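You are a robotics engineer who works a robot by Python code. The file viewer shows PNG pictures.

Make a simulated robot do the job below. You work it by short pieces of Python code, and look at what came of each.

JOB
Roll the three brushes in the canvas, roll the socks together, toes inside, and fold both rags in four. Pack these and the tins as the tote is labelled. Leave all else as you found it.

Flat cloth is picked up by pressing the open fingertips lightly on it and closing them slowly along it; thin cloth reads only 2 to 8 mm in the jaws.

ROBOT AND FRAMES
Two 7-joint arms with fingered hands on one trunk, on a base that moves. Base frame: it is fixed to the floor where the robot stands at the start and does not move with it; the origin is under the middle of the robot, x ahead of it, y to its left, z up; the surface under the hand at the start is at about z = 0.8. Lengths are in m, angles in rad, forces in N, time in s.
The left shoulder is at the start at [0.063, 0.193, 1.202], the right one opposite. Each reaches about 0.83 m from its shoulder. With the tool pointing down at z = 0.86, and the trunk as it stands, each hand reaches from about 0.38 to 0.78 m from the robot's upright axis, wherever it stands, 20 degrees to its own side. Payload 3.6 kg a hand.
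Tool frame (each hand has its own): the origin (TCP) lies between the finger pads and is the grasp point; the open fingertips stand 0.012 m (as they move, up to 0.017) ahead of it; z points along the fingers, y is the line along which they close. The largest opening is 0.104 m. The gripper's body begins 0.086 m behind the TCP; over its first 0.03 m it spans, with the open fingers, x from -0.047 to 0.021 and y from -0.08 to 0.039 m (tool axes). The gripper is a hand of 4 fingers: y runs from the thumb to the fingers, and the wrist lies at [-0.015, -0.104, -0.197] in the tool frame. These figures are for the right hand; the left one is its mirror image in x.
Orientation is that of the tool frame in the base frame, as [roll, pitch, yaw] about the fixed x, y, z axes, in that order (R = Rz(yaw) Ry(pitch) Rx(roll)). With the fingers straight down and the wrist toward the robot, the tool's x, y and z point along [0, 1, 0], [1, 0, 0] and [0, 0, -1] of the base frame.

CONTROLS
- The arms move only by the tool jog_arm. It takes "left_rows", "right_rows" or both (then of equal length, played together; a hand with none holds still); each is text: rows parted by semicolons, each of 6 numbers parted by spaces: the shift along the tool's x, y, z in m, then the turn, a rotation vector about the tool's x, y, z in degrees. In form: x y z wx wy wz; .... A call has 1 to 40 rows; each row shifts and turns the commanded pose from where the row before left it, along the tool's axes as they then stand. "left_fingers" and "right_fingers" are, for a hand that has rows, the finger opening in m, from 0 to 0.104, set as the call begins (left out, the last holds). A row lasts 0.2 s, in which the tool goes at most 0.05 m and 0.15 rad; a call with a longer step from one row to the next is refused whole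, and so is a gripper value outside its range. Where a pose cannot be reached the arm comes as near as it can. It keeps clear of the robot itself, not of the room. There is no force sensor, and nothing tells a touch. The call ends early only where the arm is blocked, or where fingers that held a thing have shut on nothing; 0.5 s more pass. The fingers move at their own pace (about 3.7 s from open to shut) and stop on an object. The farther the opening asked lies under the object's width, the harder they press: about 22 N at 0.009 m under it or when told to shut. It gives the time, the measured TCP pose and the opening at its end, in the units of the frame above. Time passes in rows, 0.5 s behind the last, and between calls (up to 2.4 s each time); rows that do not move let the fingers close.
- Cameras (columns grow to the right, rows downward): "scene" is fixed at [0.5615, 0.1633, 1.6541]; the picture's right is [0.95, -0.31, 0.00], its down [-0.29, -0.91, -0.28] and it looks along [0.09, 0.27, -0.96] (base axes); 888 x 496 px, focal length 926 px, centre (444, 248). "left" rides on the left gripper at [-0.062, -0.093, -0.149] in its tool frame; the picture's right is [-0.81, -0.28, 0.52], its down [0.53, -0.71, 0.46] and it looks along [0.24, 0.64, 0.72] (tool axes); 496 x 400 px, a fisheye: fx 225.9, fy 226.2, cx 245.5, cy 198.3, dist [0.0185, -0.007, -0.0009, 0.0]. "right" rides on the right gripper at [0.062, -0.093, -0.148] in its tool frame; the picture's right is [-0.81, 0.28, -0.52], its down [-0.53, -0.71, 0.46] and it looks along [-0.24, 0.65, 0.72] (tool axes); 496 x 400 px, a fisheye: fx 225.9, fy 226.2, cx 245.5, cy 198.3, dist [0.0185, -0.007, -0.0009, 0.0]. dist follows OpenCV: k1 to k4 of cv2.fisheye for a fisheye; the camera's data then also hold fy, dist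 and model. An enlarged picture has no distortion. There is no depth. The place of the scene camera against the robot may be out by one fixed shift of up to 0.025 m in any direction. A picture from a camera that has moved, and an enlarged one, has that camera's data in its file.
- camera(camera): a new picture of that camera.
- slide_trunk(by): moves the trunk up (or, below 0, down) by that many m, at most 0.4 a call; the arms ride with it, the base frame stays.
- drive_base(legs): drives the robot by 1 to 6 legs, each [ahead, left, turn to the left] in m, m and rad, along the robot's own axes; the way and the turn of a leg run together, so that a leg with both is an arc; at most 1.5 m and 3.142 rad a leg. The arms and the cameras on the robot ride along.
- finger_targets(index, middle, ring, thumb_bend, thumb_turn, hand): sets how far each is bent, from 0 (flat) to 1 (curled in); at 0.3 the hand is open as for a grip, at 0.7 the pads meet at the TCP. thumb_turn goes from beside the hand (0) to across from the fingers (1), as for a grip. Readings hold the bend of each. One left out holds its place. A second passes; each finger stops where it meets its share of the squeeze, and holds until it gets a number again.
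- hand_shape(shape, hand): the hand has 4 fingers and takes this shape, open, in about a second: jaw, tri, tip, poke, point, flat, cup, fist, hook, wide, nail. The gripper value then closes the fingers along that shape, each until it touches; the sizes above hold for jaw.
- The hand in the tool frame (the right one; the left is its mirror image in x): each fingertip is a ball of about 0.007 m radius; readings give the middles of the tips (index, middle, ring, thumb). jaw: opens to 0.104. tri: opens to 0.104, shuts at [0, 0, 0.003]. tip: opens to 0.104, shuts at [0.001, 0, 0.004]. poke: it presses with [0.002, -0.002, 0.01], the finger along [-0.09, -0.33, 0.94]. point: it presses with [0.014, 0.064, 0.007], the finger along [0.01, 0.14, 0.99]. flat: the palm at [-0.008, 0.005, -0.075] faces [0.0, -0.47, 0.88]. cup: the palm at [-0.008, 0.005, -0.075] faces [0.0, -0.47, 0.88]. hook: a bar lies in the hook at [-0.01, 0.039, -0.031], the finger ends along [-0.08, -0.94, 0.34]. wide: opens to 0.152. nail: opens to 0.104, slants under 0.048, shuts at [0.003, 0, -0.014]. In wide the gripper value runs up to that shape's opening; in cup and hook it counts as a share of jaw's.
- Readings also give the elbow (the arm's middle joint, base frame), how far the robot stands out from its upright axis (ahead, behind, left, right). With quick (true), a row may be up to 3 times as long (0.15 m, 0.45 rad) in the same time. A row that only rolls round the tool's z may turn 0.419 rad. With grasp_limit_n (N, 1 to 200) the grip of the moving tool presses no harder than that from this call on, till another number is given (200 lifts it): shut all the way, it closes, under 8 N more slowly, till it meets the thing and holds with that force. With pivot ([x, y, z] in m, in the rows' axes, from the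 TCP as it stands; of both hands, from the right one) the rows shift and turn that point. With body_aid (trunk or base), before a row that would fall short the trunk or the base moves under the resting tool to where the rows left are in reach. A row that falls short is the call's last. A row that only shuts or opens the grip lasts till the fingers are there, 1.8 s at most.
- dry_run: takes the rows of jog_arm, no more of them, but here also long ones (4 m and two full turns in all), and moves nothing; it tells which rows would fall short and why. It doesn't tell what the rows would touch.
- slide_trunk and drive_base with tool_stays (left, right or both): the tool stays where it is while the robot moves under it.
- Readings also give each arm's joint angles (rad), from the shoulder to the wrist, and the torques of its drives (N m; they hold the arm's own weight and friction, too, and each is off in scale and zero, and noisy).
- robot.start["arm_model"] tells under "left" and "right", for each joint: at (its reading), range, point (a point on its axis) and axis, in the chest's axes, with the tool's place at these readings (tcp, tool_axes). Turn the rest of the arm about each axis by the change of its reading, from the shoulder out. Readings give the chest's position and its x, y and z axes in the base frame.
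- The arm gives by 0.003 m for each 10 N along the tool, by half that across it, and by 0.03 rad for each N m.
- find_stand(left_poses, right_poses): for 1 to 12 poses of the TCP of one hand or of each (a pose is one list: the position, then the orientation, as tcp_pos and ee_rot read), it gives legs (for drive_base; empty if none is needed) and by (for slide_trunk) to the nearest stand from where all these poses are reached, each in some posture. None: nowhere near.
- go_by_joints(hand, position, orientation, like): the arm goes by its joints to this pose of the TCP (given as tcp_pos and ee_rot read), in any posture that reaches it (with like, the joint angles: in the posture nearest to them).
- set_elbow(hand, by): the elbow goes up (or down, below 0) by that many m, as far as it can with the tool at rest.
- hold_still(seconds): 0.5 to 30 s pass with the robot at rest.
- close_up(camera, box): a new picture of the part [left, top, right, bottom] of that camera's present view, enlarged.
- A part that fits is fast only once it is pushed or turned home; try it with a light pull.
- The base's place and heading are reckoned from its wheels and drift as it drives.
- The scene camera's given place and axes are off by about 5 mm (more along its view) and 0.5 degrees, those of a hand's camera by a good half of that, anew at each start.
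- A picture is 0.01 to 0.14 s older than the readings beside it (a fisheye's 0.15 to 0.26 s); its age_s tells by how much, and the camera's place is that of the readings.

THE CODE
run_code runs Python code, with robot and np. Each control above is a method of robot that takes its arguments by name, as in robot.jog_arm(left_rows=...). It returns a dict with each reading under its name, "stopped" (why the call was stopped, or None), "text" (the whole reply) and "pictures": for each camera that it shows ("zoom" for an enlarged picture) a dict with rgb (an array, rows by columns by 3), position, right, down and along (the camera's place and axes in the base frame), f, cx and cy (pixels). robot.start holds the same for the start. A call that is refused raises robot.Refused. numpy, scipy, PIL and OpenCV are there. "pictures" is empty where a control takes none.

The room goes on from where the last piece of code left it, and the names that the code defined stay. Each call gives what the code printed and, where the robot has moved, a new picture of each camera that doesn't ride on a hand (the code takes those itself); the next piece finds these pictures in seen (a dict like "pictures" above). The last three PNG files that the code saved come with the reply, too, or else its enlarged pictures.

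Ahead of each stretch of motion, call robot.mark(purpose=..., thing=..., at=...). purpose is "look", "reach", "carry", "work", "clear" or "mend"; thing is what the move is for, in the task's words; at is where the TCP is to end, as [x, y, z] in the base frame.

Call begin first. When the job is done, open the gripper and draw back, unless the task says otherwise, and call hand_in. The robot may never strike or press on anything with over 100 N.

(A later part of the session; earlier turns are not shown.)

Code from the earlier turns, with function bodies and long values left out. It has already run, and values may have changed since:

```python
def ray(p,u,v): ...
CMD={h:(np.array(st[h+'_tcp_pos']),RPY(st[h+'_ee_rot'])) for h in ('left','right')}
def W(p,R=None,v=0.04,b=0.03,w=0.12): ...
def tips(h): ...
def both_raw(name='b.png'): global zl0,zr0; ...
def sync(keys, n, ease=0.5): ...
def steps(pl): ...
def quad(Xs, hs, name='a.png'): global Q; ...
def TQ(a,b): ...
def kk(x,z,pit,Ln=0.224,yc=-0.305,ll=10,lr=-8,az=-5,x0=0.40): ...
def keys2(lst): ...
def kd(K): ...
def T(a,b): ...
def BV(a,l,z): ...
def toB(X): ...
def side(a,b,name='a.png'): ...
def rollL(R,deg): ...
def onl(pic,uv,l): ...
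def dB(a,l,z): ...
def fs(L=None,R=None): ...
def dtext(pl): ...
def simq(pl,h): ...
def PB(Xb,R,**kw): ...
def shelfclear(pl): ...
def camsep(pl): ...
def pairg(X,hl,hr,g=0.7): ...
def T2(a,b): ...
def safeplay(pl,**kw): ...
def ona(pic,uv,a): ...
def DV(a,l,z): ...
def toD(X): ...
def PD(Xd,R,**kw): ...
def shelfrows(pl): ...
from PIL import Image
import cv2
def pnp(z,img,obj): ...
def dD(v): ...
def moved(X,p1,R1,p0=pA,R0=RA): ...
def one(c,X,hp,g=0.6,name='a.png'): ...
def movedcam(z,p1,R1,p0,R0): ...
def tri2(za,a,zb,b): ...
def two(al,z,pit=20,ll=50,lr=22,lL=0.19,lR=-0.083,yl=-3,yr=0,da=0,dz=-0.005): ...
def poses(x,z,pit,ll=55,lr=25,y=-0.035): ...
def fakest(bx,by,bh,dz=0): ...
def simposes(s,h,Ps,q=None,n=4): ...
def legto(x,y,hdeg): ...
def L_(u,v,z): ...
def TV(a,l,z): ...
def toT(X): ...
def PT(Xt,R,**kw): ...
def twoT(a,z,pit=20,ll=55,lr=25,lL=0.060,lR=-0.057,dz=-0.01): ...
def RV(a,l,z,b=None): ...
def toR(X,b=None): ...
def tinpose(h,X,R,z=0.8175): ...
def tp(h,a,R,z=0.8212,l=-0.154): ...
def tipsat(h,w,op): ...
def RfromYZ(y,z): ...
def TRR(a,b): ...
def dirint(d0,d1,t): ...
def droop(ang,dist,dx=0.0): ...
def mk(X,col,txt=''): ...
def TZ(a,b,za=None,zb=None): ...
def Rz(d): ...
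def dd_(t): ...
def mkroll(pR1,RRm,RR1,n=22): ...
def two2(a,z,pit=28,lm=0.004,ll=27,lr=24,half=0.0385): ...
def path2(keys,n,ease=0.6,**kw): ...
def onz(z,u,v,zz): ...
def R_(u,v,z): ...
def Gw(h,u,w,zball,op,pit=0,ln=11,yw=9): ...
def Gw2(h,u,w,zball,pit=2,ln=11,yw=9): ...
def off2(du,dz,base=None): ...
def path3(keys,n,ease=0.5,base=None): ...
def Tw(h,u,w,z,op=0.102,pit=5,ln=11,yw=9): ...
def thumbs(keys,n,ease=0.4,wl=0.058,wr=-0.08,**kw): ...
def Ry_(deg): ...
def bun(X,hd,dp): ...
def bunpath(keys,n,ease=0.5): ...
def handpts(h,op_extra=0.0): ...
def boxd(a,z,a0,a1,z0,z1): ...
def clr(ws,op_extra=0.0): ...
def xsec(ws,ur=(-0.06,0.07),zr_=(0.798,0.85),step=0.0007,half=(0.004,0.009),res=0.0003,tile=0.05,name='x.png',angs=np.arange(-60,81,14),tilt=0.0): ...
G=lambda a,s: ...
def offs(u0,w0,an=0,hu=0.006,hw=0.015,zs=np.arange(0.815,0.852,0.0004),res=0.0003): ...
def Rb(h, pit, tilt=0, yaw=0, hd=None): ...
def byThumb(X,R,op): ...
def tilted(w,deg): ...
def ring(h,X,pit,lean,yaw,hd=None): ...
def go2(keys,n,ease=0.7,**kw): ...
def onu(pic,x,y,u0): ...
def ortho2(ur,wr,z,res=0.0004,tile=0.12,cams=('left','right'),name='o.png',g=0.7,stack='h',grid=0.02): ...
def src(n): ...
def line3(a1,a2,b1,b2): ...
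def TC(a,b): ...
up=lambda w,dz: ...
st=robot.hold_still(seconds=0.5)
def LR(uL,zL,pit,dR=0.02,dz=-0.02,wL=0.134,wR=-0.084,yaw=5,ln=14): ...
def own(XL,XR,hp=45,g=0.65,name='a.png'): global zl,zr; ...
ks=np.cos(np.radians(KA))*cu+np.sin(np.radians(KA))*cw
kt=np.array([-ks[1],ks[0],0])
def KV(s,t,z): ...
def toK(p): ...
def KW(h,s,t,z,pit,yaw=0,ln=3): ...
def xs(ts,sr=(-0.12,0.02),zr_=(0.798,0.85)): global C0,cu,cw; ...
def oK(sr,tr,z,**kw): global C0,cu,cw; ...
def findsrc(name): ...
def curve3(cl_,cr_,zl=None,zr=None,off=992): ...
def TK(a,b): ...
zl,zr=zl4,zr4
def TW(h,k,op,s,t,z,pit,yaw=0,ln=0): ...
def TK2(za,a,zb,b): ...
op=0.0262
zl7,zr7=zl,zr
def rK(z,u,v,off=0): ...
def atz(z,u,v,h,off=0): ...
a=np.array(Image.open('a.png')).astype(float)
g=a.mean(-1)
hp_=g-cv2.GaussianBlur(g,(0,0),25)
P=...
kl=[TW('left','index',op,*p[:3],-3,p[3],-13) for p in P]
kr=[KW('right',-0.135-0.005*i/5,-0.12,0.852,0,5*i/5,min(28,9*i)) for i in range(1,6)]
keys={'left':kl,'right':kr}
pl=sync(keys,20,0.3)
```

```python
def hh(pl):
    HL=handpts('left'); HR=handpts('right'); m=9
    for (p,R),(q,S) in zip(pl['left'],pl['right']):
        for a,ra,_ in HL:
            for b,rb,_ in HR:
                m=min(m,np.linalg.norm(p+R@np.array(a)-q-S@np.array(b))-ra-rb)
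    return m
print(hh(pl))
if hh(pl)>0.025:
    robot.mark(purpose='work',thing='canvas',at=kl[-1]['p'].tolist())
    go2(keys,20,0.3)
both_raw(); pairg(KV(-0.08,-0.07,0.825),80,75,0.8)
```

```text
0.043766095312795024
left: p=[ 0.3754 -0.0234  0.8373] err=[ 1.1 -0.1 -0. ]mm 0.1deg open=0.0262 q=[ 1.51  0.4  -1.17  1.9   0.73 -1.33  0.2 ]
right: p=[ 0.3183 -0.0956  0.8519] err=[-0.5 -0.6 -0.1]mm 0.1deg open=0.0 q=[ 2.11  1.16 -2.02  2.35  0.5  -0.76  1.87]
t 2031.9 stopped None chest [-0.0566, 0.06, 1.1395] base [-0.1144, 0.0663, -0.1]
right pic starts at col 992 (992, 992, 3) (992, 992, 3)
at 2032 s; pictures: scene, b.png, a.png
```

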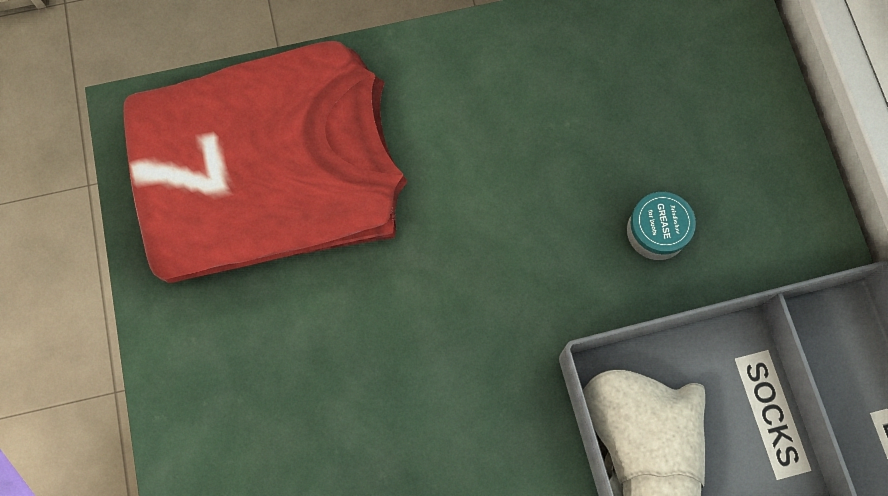

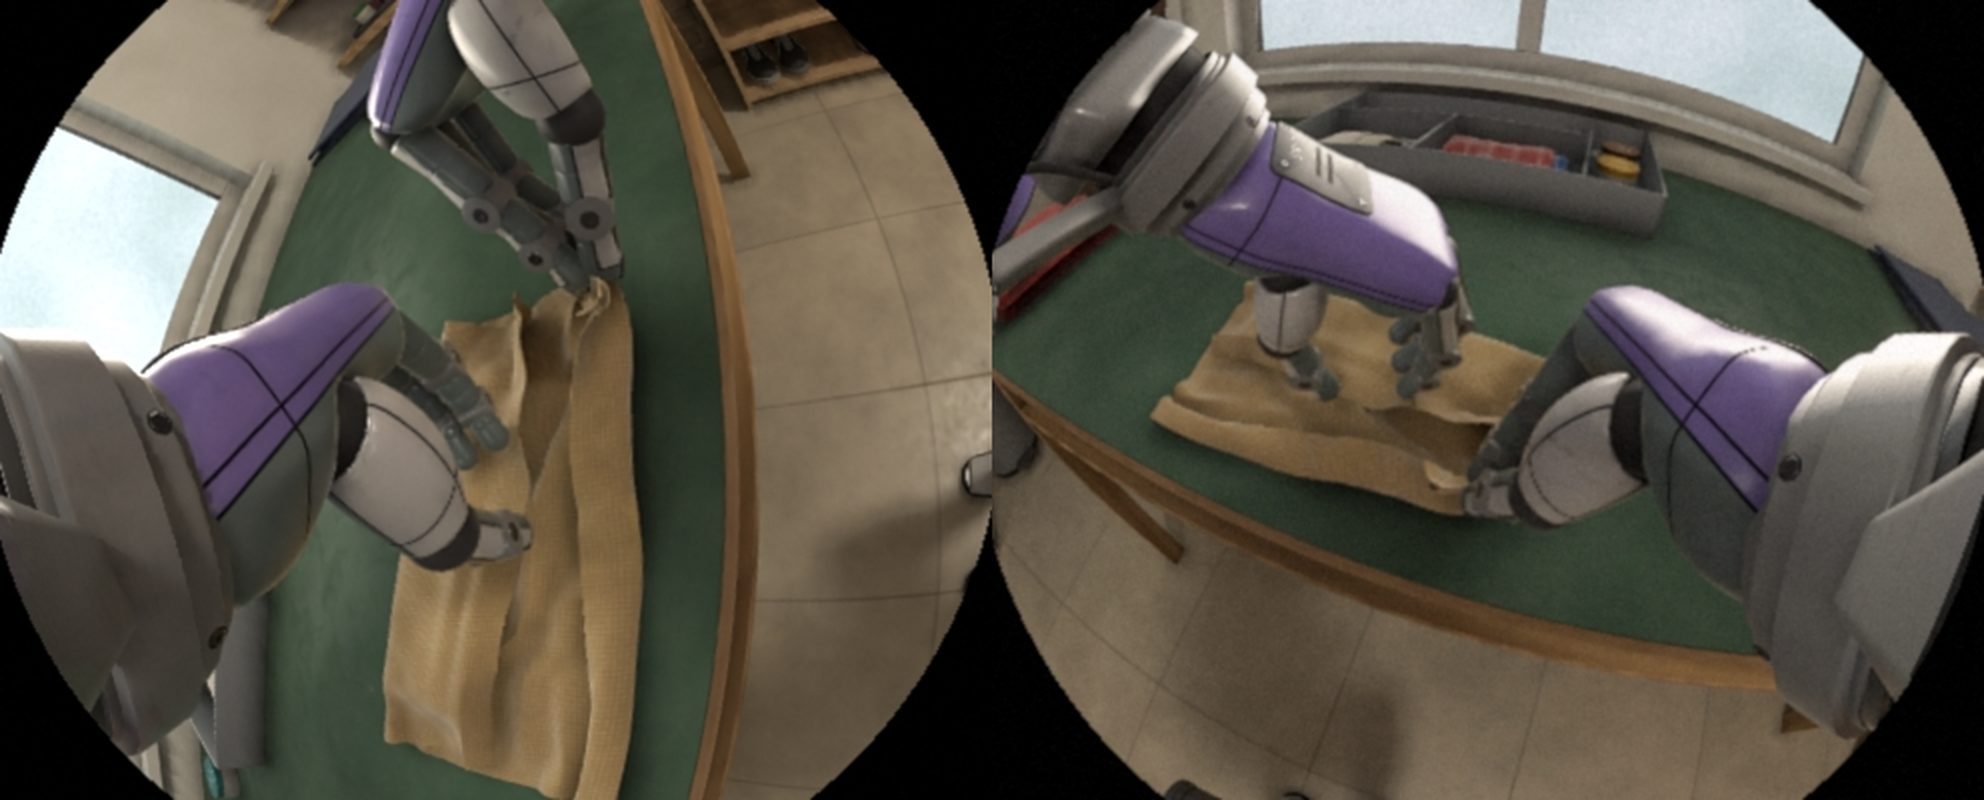

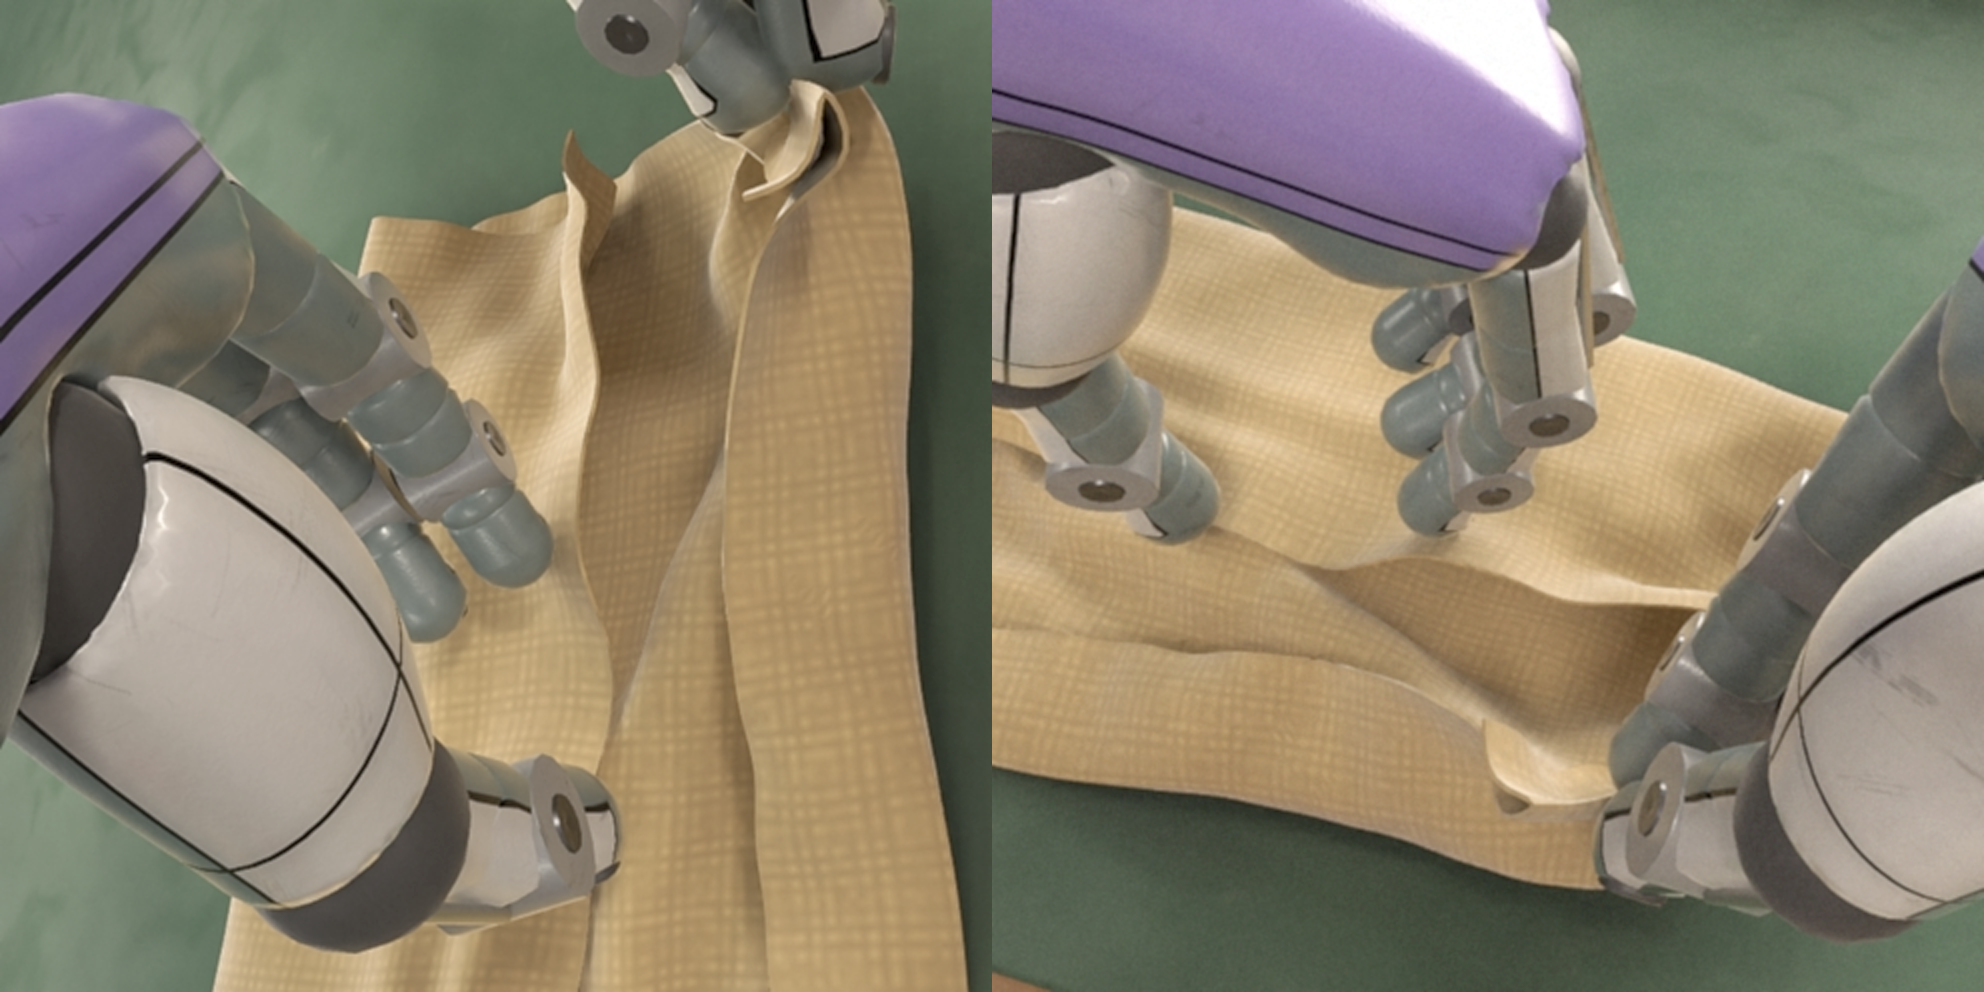

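```python
print('handle foot',[np.round(atz(zl7,u,v,0.805),4).tolist() for u,v in [(543,980),(558,750),(570,600),(578,460),(585,425),(598,265)]])
print('handle foot r',[np.round(atz(zr7,u,v,0.805,992),4).tolist() for u,v in [(1260,513),(1400,558),(1550,605),(1680,642),(1705,662),(1865,708)]])
TK2(zl7,(575,447),zr7,(1682-992,640)); TK2(zl7,(597,262),zr7,(1868-992,706))
op2=0.05
def TT(s,t,z,pit=27,yaw=62,ln=0): return TW('left','thumb',op2,s,t,z,pit,yaw,ln)
kl=[TT(-0.098,-0.05,0.846,12,57,-7),TT(-0.089,-0.072,0.842),TT(-0.0885,-0.072,0.822),TT(-0.088,-0.066,0.8138)]
for w in kl: print(np.round([toK(x) for x in tipsat('left',w,op2)],4).tolist())
keys={'left':kl,'right':[W(*CMD['right'])]*4}; pl=sync(keys,16,0.3); print(camsep(pl),hh(pl),dtext(pl))
print(np.round(simposes(st,'left',[(w['p'],w['R']) for w in kl+[TT(-0.087,0.08,0.813)]]),2))
```

```text
handle foot [[-0.0789, 0.0719, 0.805], [-0.0768, 0.0287, 0.805], [-0.076, -0.0025, 0.805], [-0.0742, -0.034, 0.805], [-0.0752, -0.0421, 0.805], [-0.0741, -0.0819, 0.805]]
handle foot r [[-0.0772, 0.0471, 0.805], [-0.0764, 0.022, 0.805], [-0.075, -0.0082, 0.805], [-0.0726, -0.0375, 0.805], [-0.0757, -0.0445, 0.805], [-0.0728, -0.087, 0.805]]
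[-0.071  -0.038   0.8032] [0.0003 0.0003]
[-0.064  -0.0912  0.7933] [0.0003 0.0003]
[[-0.0681, -0.1068, 0.8578], [-0.0542, -0.0972, 0.8599], [-0.0411, -0.0873, 0.8658], [-0.098, -0.05, 0.846]]
[[-0.0669, -0.1264, 0.8706], [-0.0519, -0.1184, 0.8706], [-0.0377, -0.1088, 0.8742], [-0.089, -0.072, 0.842]]
[[-0.0664, -0.1264, 0.8506], [-0.0514, -0.1184, 0.8506], [-0.0372, -0.1088, 0.8542], [-0.0885, -0.072, 0.822]]
[[-0.0659, -0.1204, 0.8424], [-0.0509, -0.1124, 0.8424], [-0.0367, -0.1028, 0.846], [-0.088, -0.066, 0.8138]]
0.12101958992767914 0.03410169099904279 ['every row is in reach']
[[ 1.44  0.42 -1.09  1.86  0.83 -1.03  0.08  0.    0.  ]
 [ 1.35  0.45 -1.03  1.76  1.16 -0.7  -0.25  0.    0.  ]
 [ 1.33  0.45 -1.05  1.72  1.17 -0.66 -0.3   0.    0.  ]
 [ 1.32  0.46 -1.05  1.71  1.2  -0.64 -0.34  0.    0.  ]
 [ 1.22  0.75 -0.86  1.69  1.7  -0.73 -0.83  0.    0.  ]]
at 2032 s; pictures: scene
```

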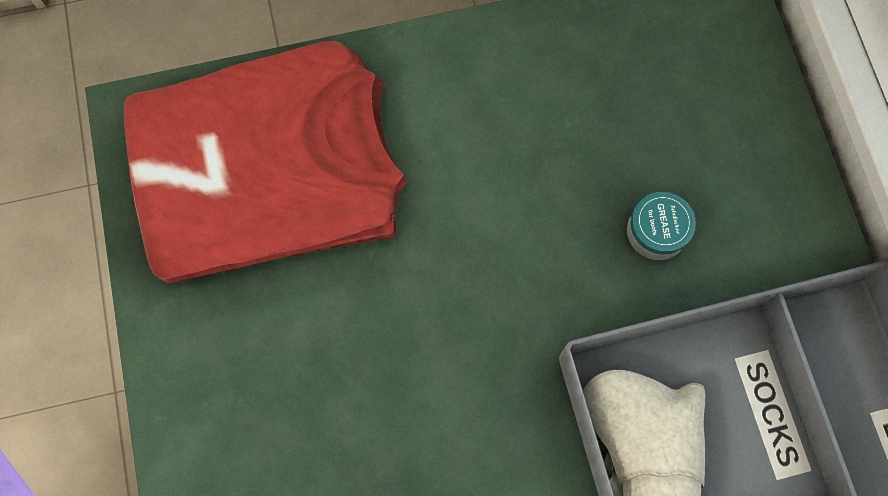

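```python
robot.mark(purpose='work',thing='canvas',at=kl[-1]['p'].tolist())
go2({'left':kl},16,0.3,lf=op2)
print(np.round([toK(x) for x in tips('left')],4))
pairg(KV(-0.085,-0.05,0.82),90,70,0.8)
```

```text
left: p=[ 0.3894 -0.0805  0.8305] err=[ 0.7 -0.2 -0.7]mm 0.3deg open=0.0462 q=[ 1.32  0.46 -1.05  1.7   1.21 -0.65 -0.35]
right: p=[ 0.3184 -0.0955  0.8519] err=[-0.4 -0.5 -0.1]mm 0.1deg open=0.0 q=[ 2.11  1.16 -2.02  2.35  0.5  -0.76  1.87]
t 2035.9 stopped None chest [-0.0567, 0.06, 1.1395] base [-0.1144, 0.0663, -0.1]
[[-0.0651 -0.12    0.8414]
 [-0.0502 -0.1118  0.8414]
 [-0.0362 -0.1028  0.8449]
 [-0.0877 -0.0658  0.8134]]
right pic starts at col 992 (992, 992, 3) (992, 992, 3)
at 2036 s; pictures: scene, a.png
```

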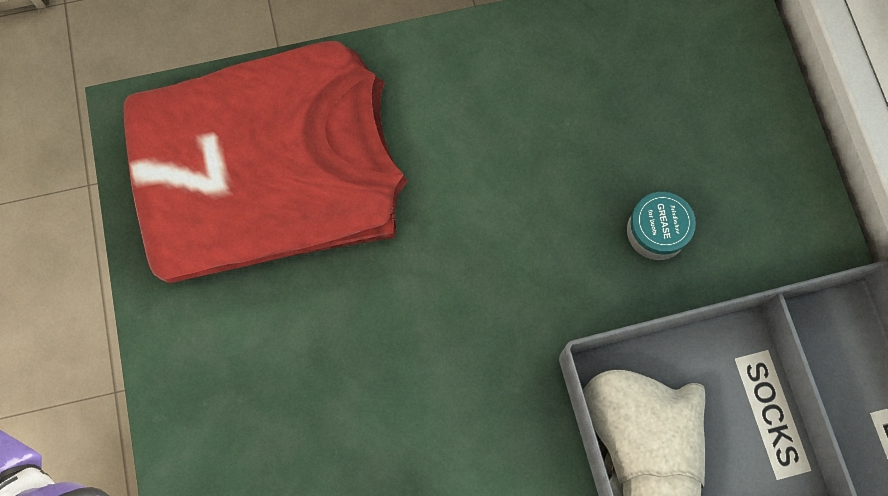

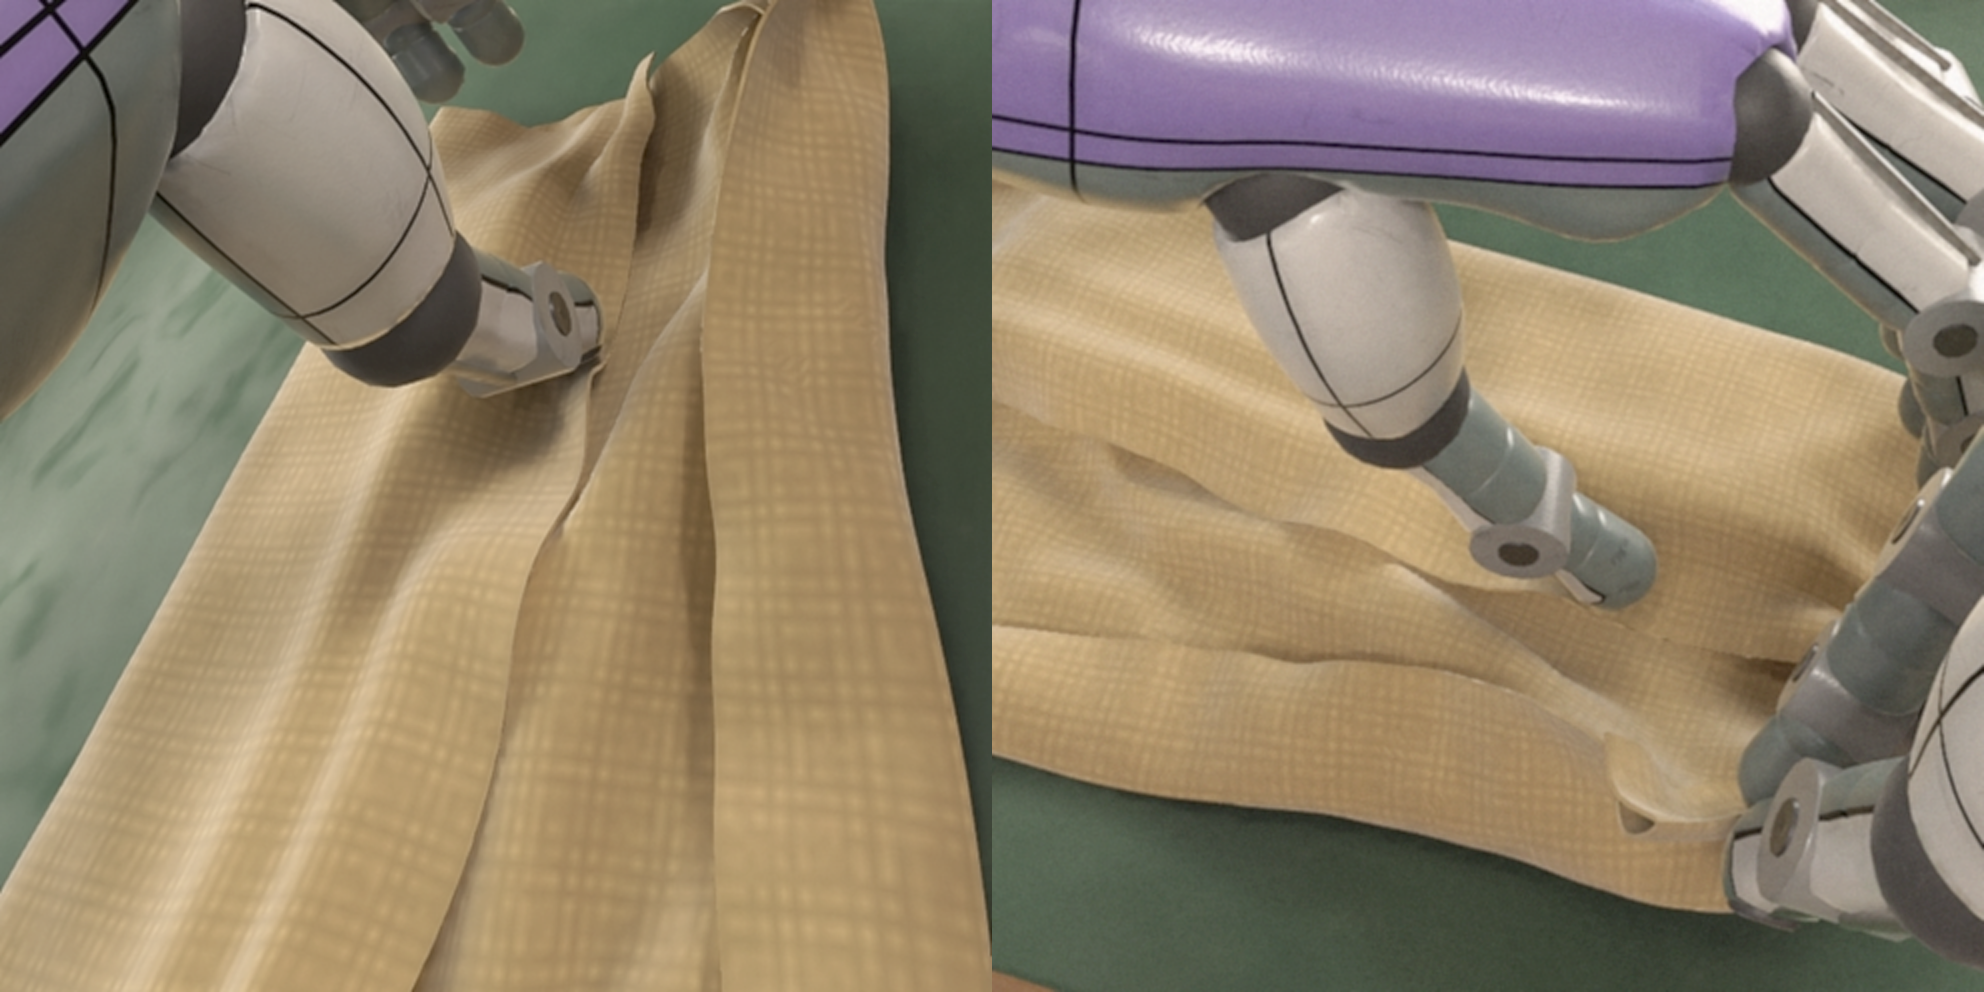

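```python
kl=[TT(-0.0885,-0.03,0.8145,27,58),TT(-0.089,0.005,0.8145,26,50),TT(-0.0895,0.04,0.8142,25,42),TT(-0.090,0.075,0.8142,24,35),TT(-0.091,0.092,0.822,20,30),TT(-0.115,0.10,0.85,10,20)]
kr=[KW('right',-0.14+0.012*i/6,-0.12+0.005*i/6,0.852,0,5-35*i/6,28-25*i/6) for i in range(1,7)]
keys={'left':kl,'right':kr}; pl=sync(keys,28,0.3); print(camsep(pl),hh(pl))
if camsep(pl)>0.07:
    robot.mark(purpose='work',thing='canvas',at=kl[-1]['p'].tolist())
    go2(keys,28,0.3)
both_raw(); pairg(KV(-0.085,-0.0,0.82),110,110,0.8)
```

```text
0.10027162344413157 0.04054845967360343
left: p=[0.4185 0.0977 0.8583] err=[ 0.6  0.5 -0.3]mm 0.3deg open=0.0462 q=[ 1.18  0.68 -0.75  2.1   0.6  -1.25  0.51]
right: p=[ 0.3308 -0.0929  0.8518] err=[-0.8 -0.2 -0.2]mm 0.2deg open=0.0 q=[ 2.14  0.61 -1.9   2.22  0.89 -1.7   2.33]
t 2042.1 stopped None chest [-0.0565, 0.06, 1.139] base [-0.1144, 0.0663, -0.1]
right pic starts at col 992 (992, 992, 3) (992, 992, 3)
at 2042 s; pictures: scene, b.png, a.png
```

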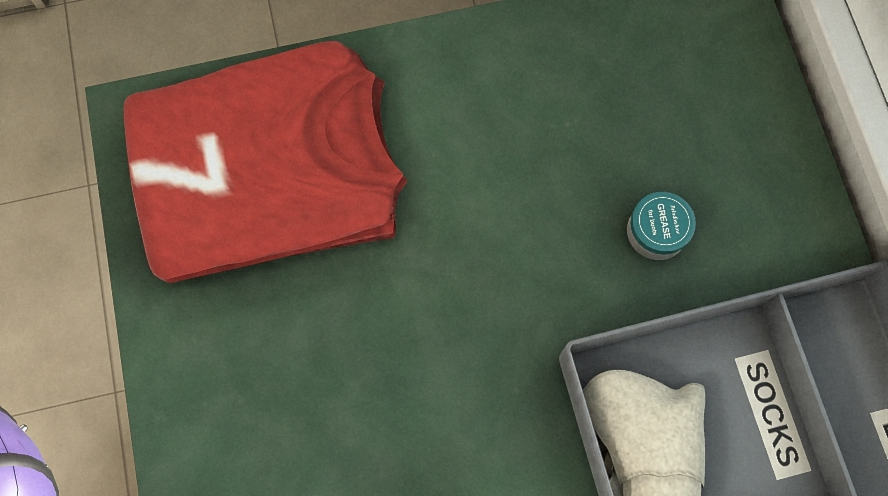

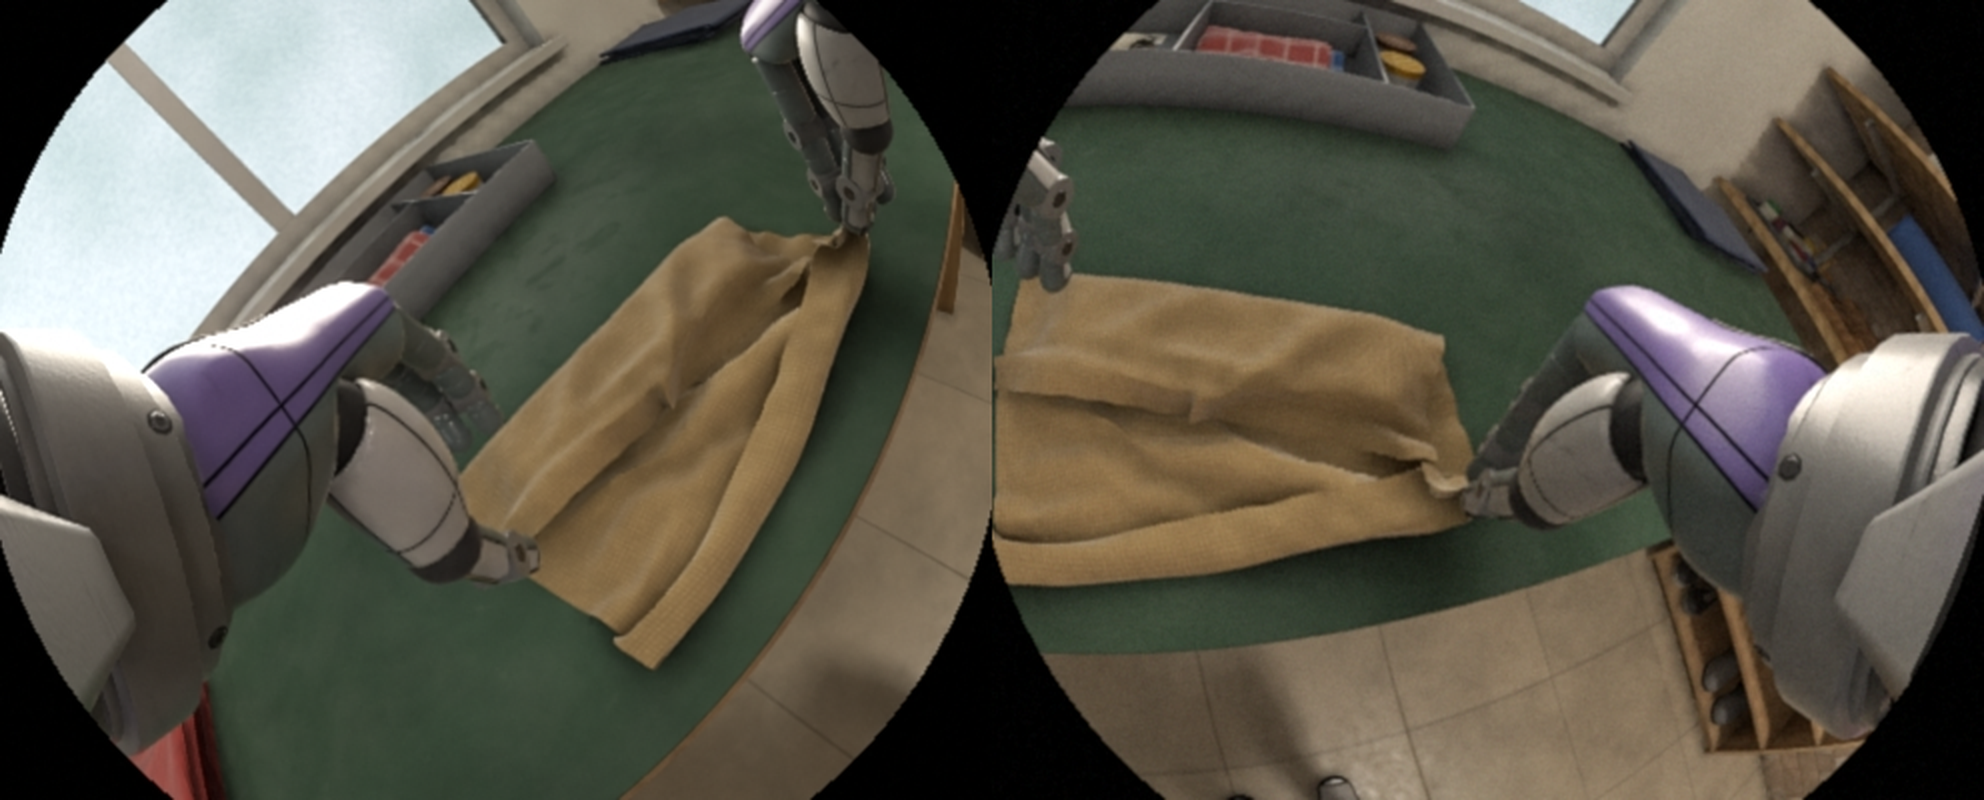

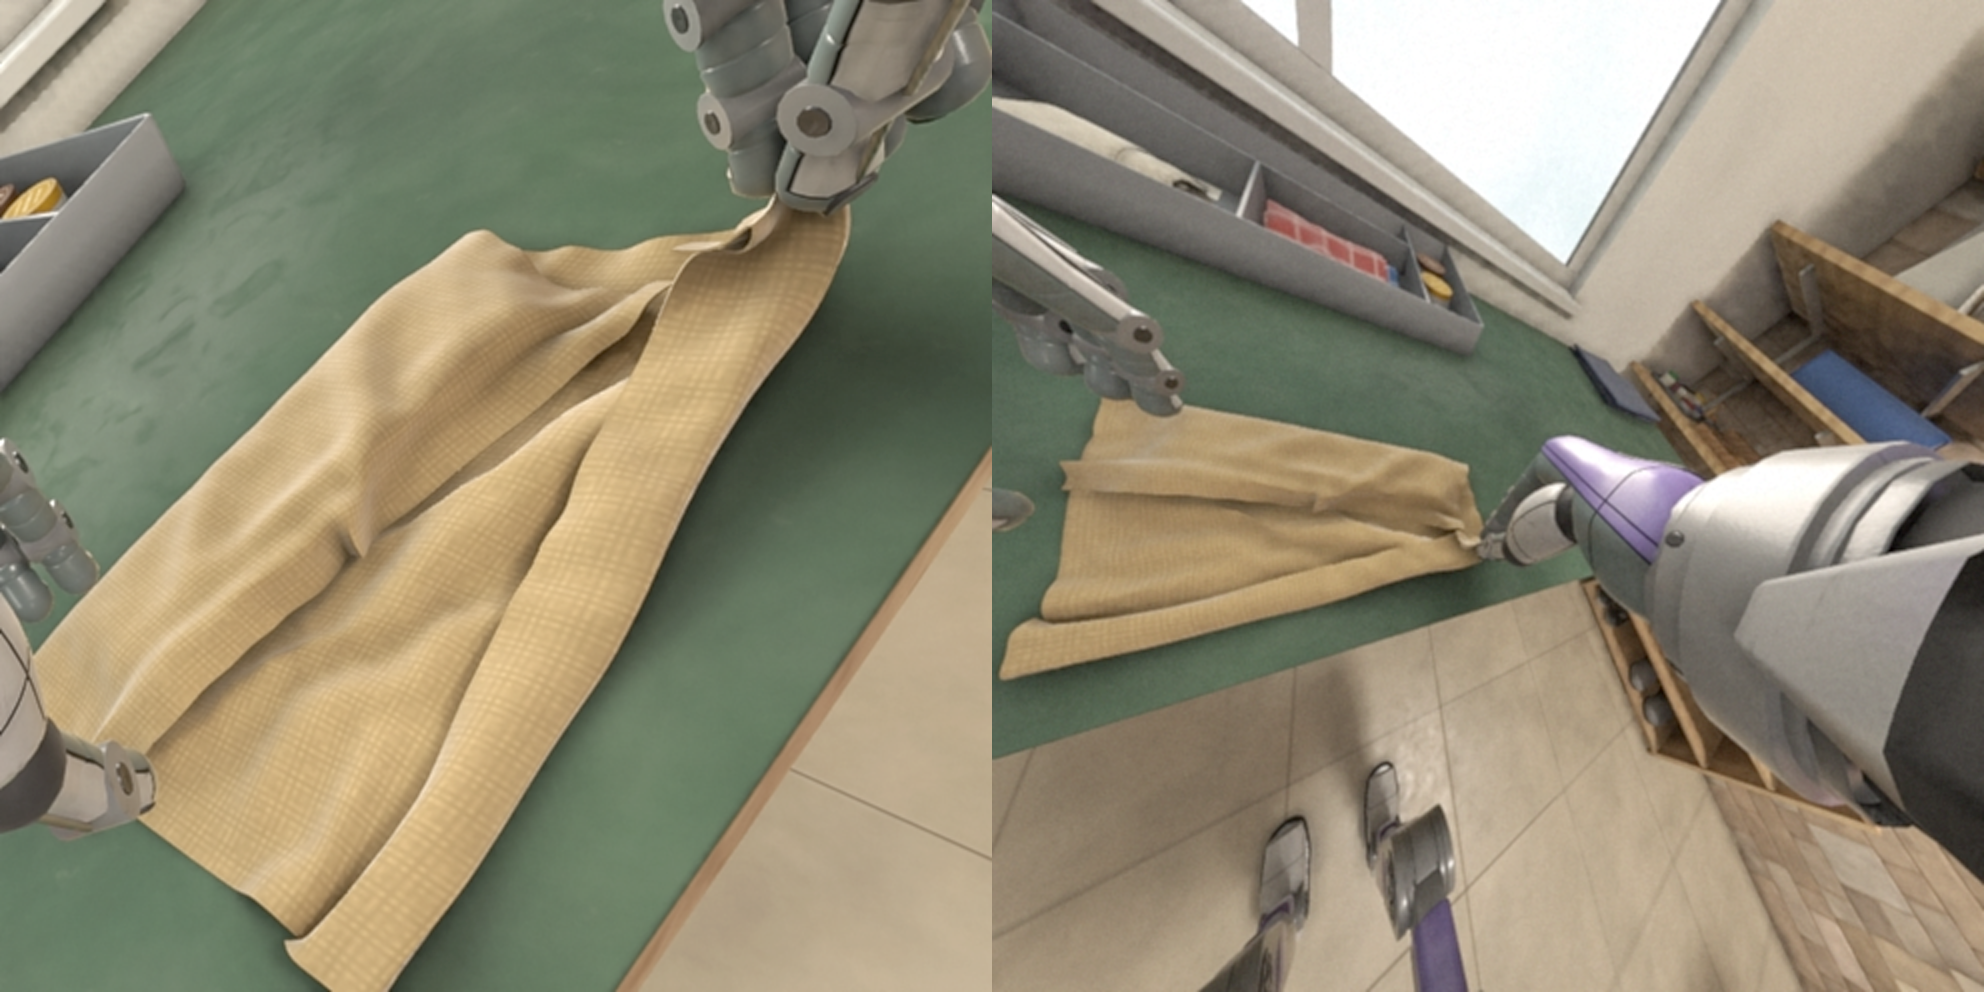

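```python
zl8,zr8=zl,zr
print('inner edge'); TK((362,556),(1316,510))
pairg(KV(-0.15,0.10,0.815),45,40,0.8)
oK((-0.2,0.01),(-0.15,0.14),0.808,res=0.0004,tile=0.08,grid=0.02,stack='v')
```

```text
inner edge
[-0.088   0.0052  0.8064] [0.0003 0.0003]
right pic starts at col 992 (992, 992, 3) (992, 992, 3)
at 2042 s; pictures: a.png, o.png
```

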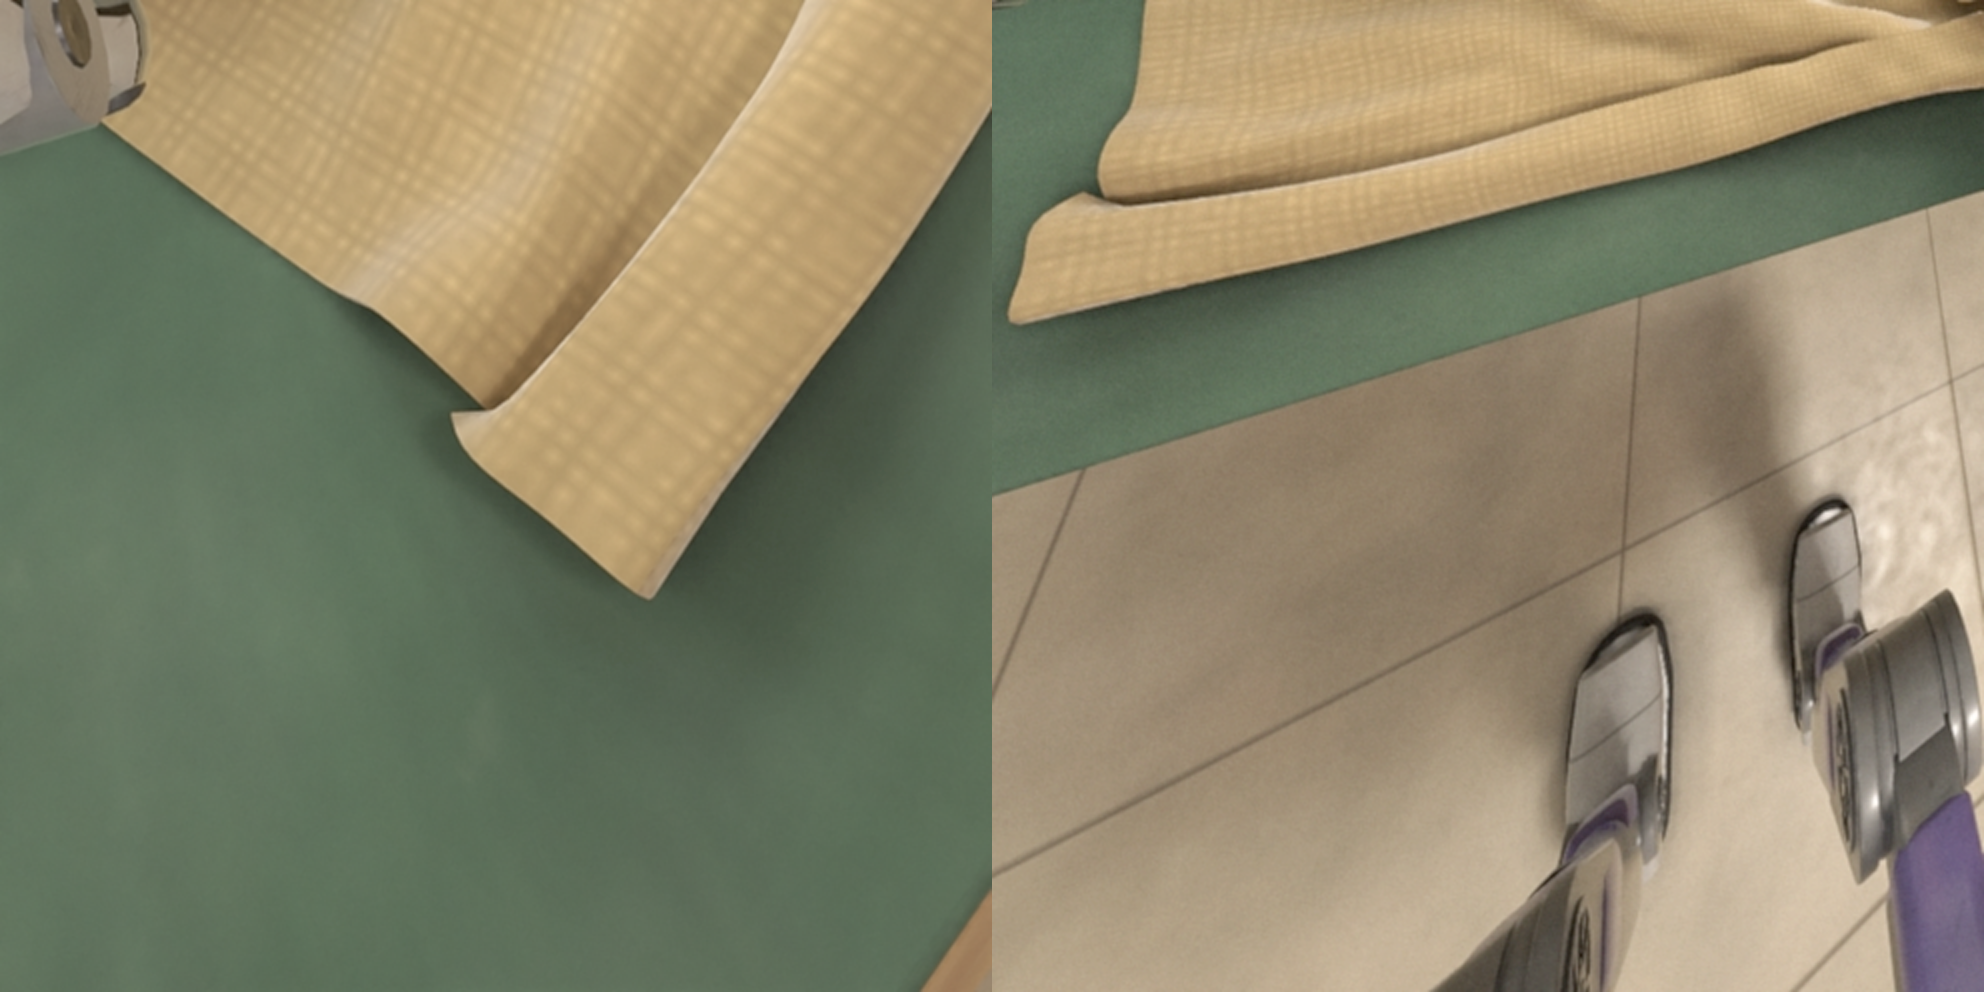

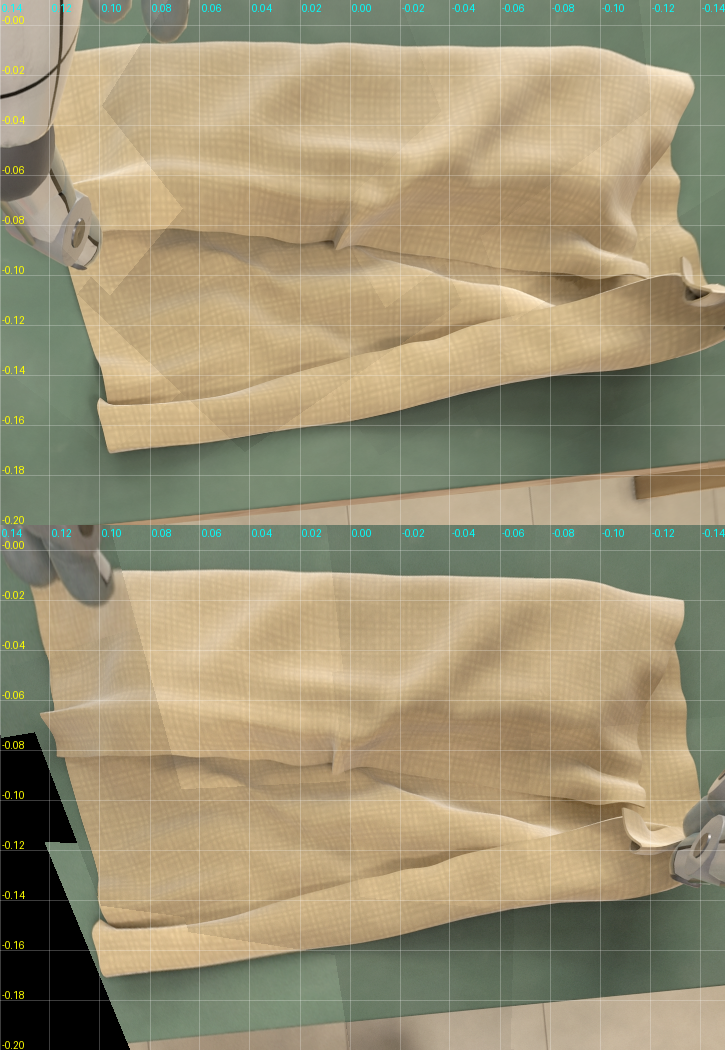

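```python
TK((452,411),(1086,193)); TK((465,455),(1035,225)); TK((650,600),(1013,322)); TK((370,305),(1100,160))
curve3([(500,405),(560,340),(640,245),(720,150),(780,60)],[(1086,193),(1120,204),(1200,198),(1300,185),(1400,165),(1500,138),(1600,108),(1700,80)])
curve3([(700,520),(780,410),(870,285),(950,165)],[(1013,322),(1100,305),(1200,283),(1350,250),(1500,215),(1700,160)])
xs([0.09,0.075,0.05,0.02],sr=(-0.19,-0.07),zr_=(0.798,0.84))
```

```text
[-0.1479  0.1004  0.806 ] [0.0003 0.0003]
[-0.1537  0.1011  0.8112] [0.0001 0.0001]
[-0.1712  0.0962  0.811 ] [0.0008 0.0008]
[-0.141   0.0977  0.8147] [0.0021 0.0021]
[500. 405.] [array([-0.1505,  0.0962,  0.8047])] min|f| 0.0003
[560. 340.] [array([-0.1513,  0.0869,  0.8073])] min|f| 0.0
[640. 245.] [array([-0.1516,  0.0743,  0.81  ])] min|f| 0.0002
[720. 150.] [array([-0.149 ,  0.0616,  0.8049])] min|f| 0.0002
[780.  60.] [array([-0.1435,  0.0494,  0.7946])] min|f| 0.0001
[700. 520.] [array([-0.1694,  0.0882,  0.8061])] min|f| 0.0001
[780. 410.] [array([-0.1683,  0.0758,  0.8067])] min|f| 0.0001
[870. 285.] [array([-0.1667,  0.0615,  0.8069])] min|f| 0.0001
[950. 165.] [array([-0.1658,  0.0483,  0.8104])] min|f| 0.0
at 2042 s; pictures: x.png
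```

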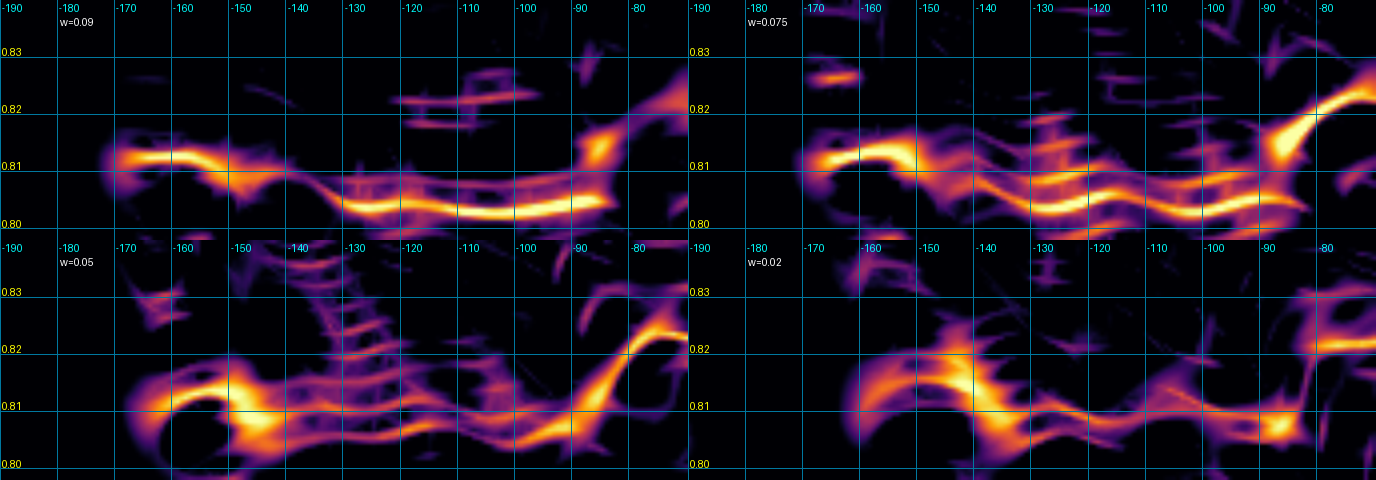

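```python
k0=KW('left',-0.150,0.088,0.846,5,8,1); k1=KW('left',-0.162,0.085,0.828,3,2,2); k2=KW('left',-0.1625,0.085,0.8148,3,2,2)
print(np.round([toK(x) for x in tipsat('left',k2,0.024)],4))
keys={'left':[k0,k1,k2]}; pl=sync(keys,14,0.6); print(camsep(pl),dtext(pl))
print(np.round(simposes(st,'left',[(w['p'],w['R']) for w in (k0,k1,k2,KW('left',-0.14,0.095,0.87,0,8,0))]),2))
robot.mark(purpose='reach',thing='canvas',at=k2['p'].tolist())
if camsep(pl)>0.07 and go2(keys,14,0.6,lf=0.024):
    print(np.round([toK(x) for x in tips('left')],4))
pairg(KV(-0.16,0.085,0.812),45,40,0.8)
```

```text
[[-0.1431  0.0782  0.812 ]
 [-0.1424  0.0952  0.8114]
 [-0.142   0.1123  0.8148]
 [-0.1818  0.0856  0.8108]]
0.10067073076129514 ['every row is in reach']
[[ 1.07  0.68 -0.76  2.31  0.43 -1.52  0.78  0.    0.  ]
 [ 1.02  0.64 -0.78  2.32  0.35 -1.59  0.88  0.    0.  ]
 [ 0.99  0.65 -0.8   2.3   0.32 -1.55  0.88  0.    0.  ]
 [ 1.19  0.63 -0.73  2.25  0.57 -1.66  0.74  0.    0.  ]]
left: p=[0.3426 0.1101 0.8152] err=[0.8 0.1 0.4]mm 0.3deg open=0.026 q=[ 0.99  0.64 -0.79  2.3   0.31 -1.55  0.87]
right: p=[ 0.3308 -0.093   0.8517] err=[-0.8 -0.3 -0.3]mm 0.2deg open=0.0 q=[ 2.14  0.61 -1.9   2.22  0.89 -1.7   2.33]
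t 2045.0 stopped None chest [-0.0566, 0.06, 1.139] base [-0.1144, 0.0663, -0.1]
[[-0.1431  0.0793  0.8126]
 [-0.1416  0.0956  0.8125]
 [-0.1411  0.1123  0.8151]
 [-0.1807  0.0855  0.8118]]
right pic starts at col 992 (992, 992, 3) (992, 992, 3)
at 2045 s; pictures: scene, a.png
```

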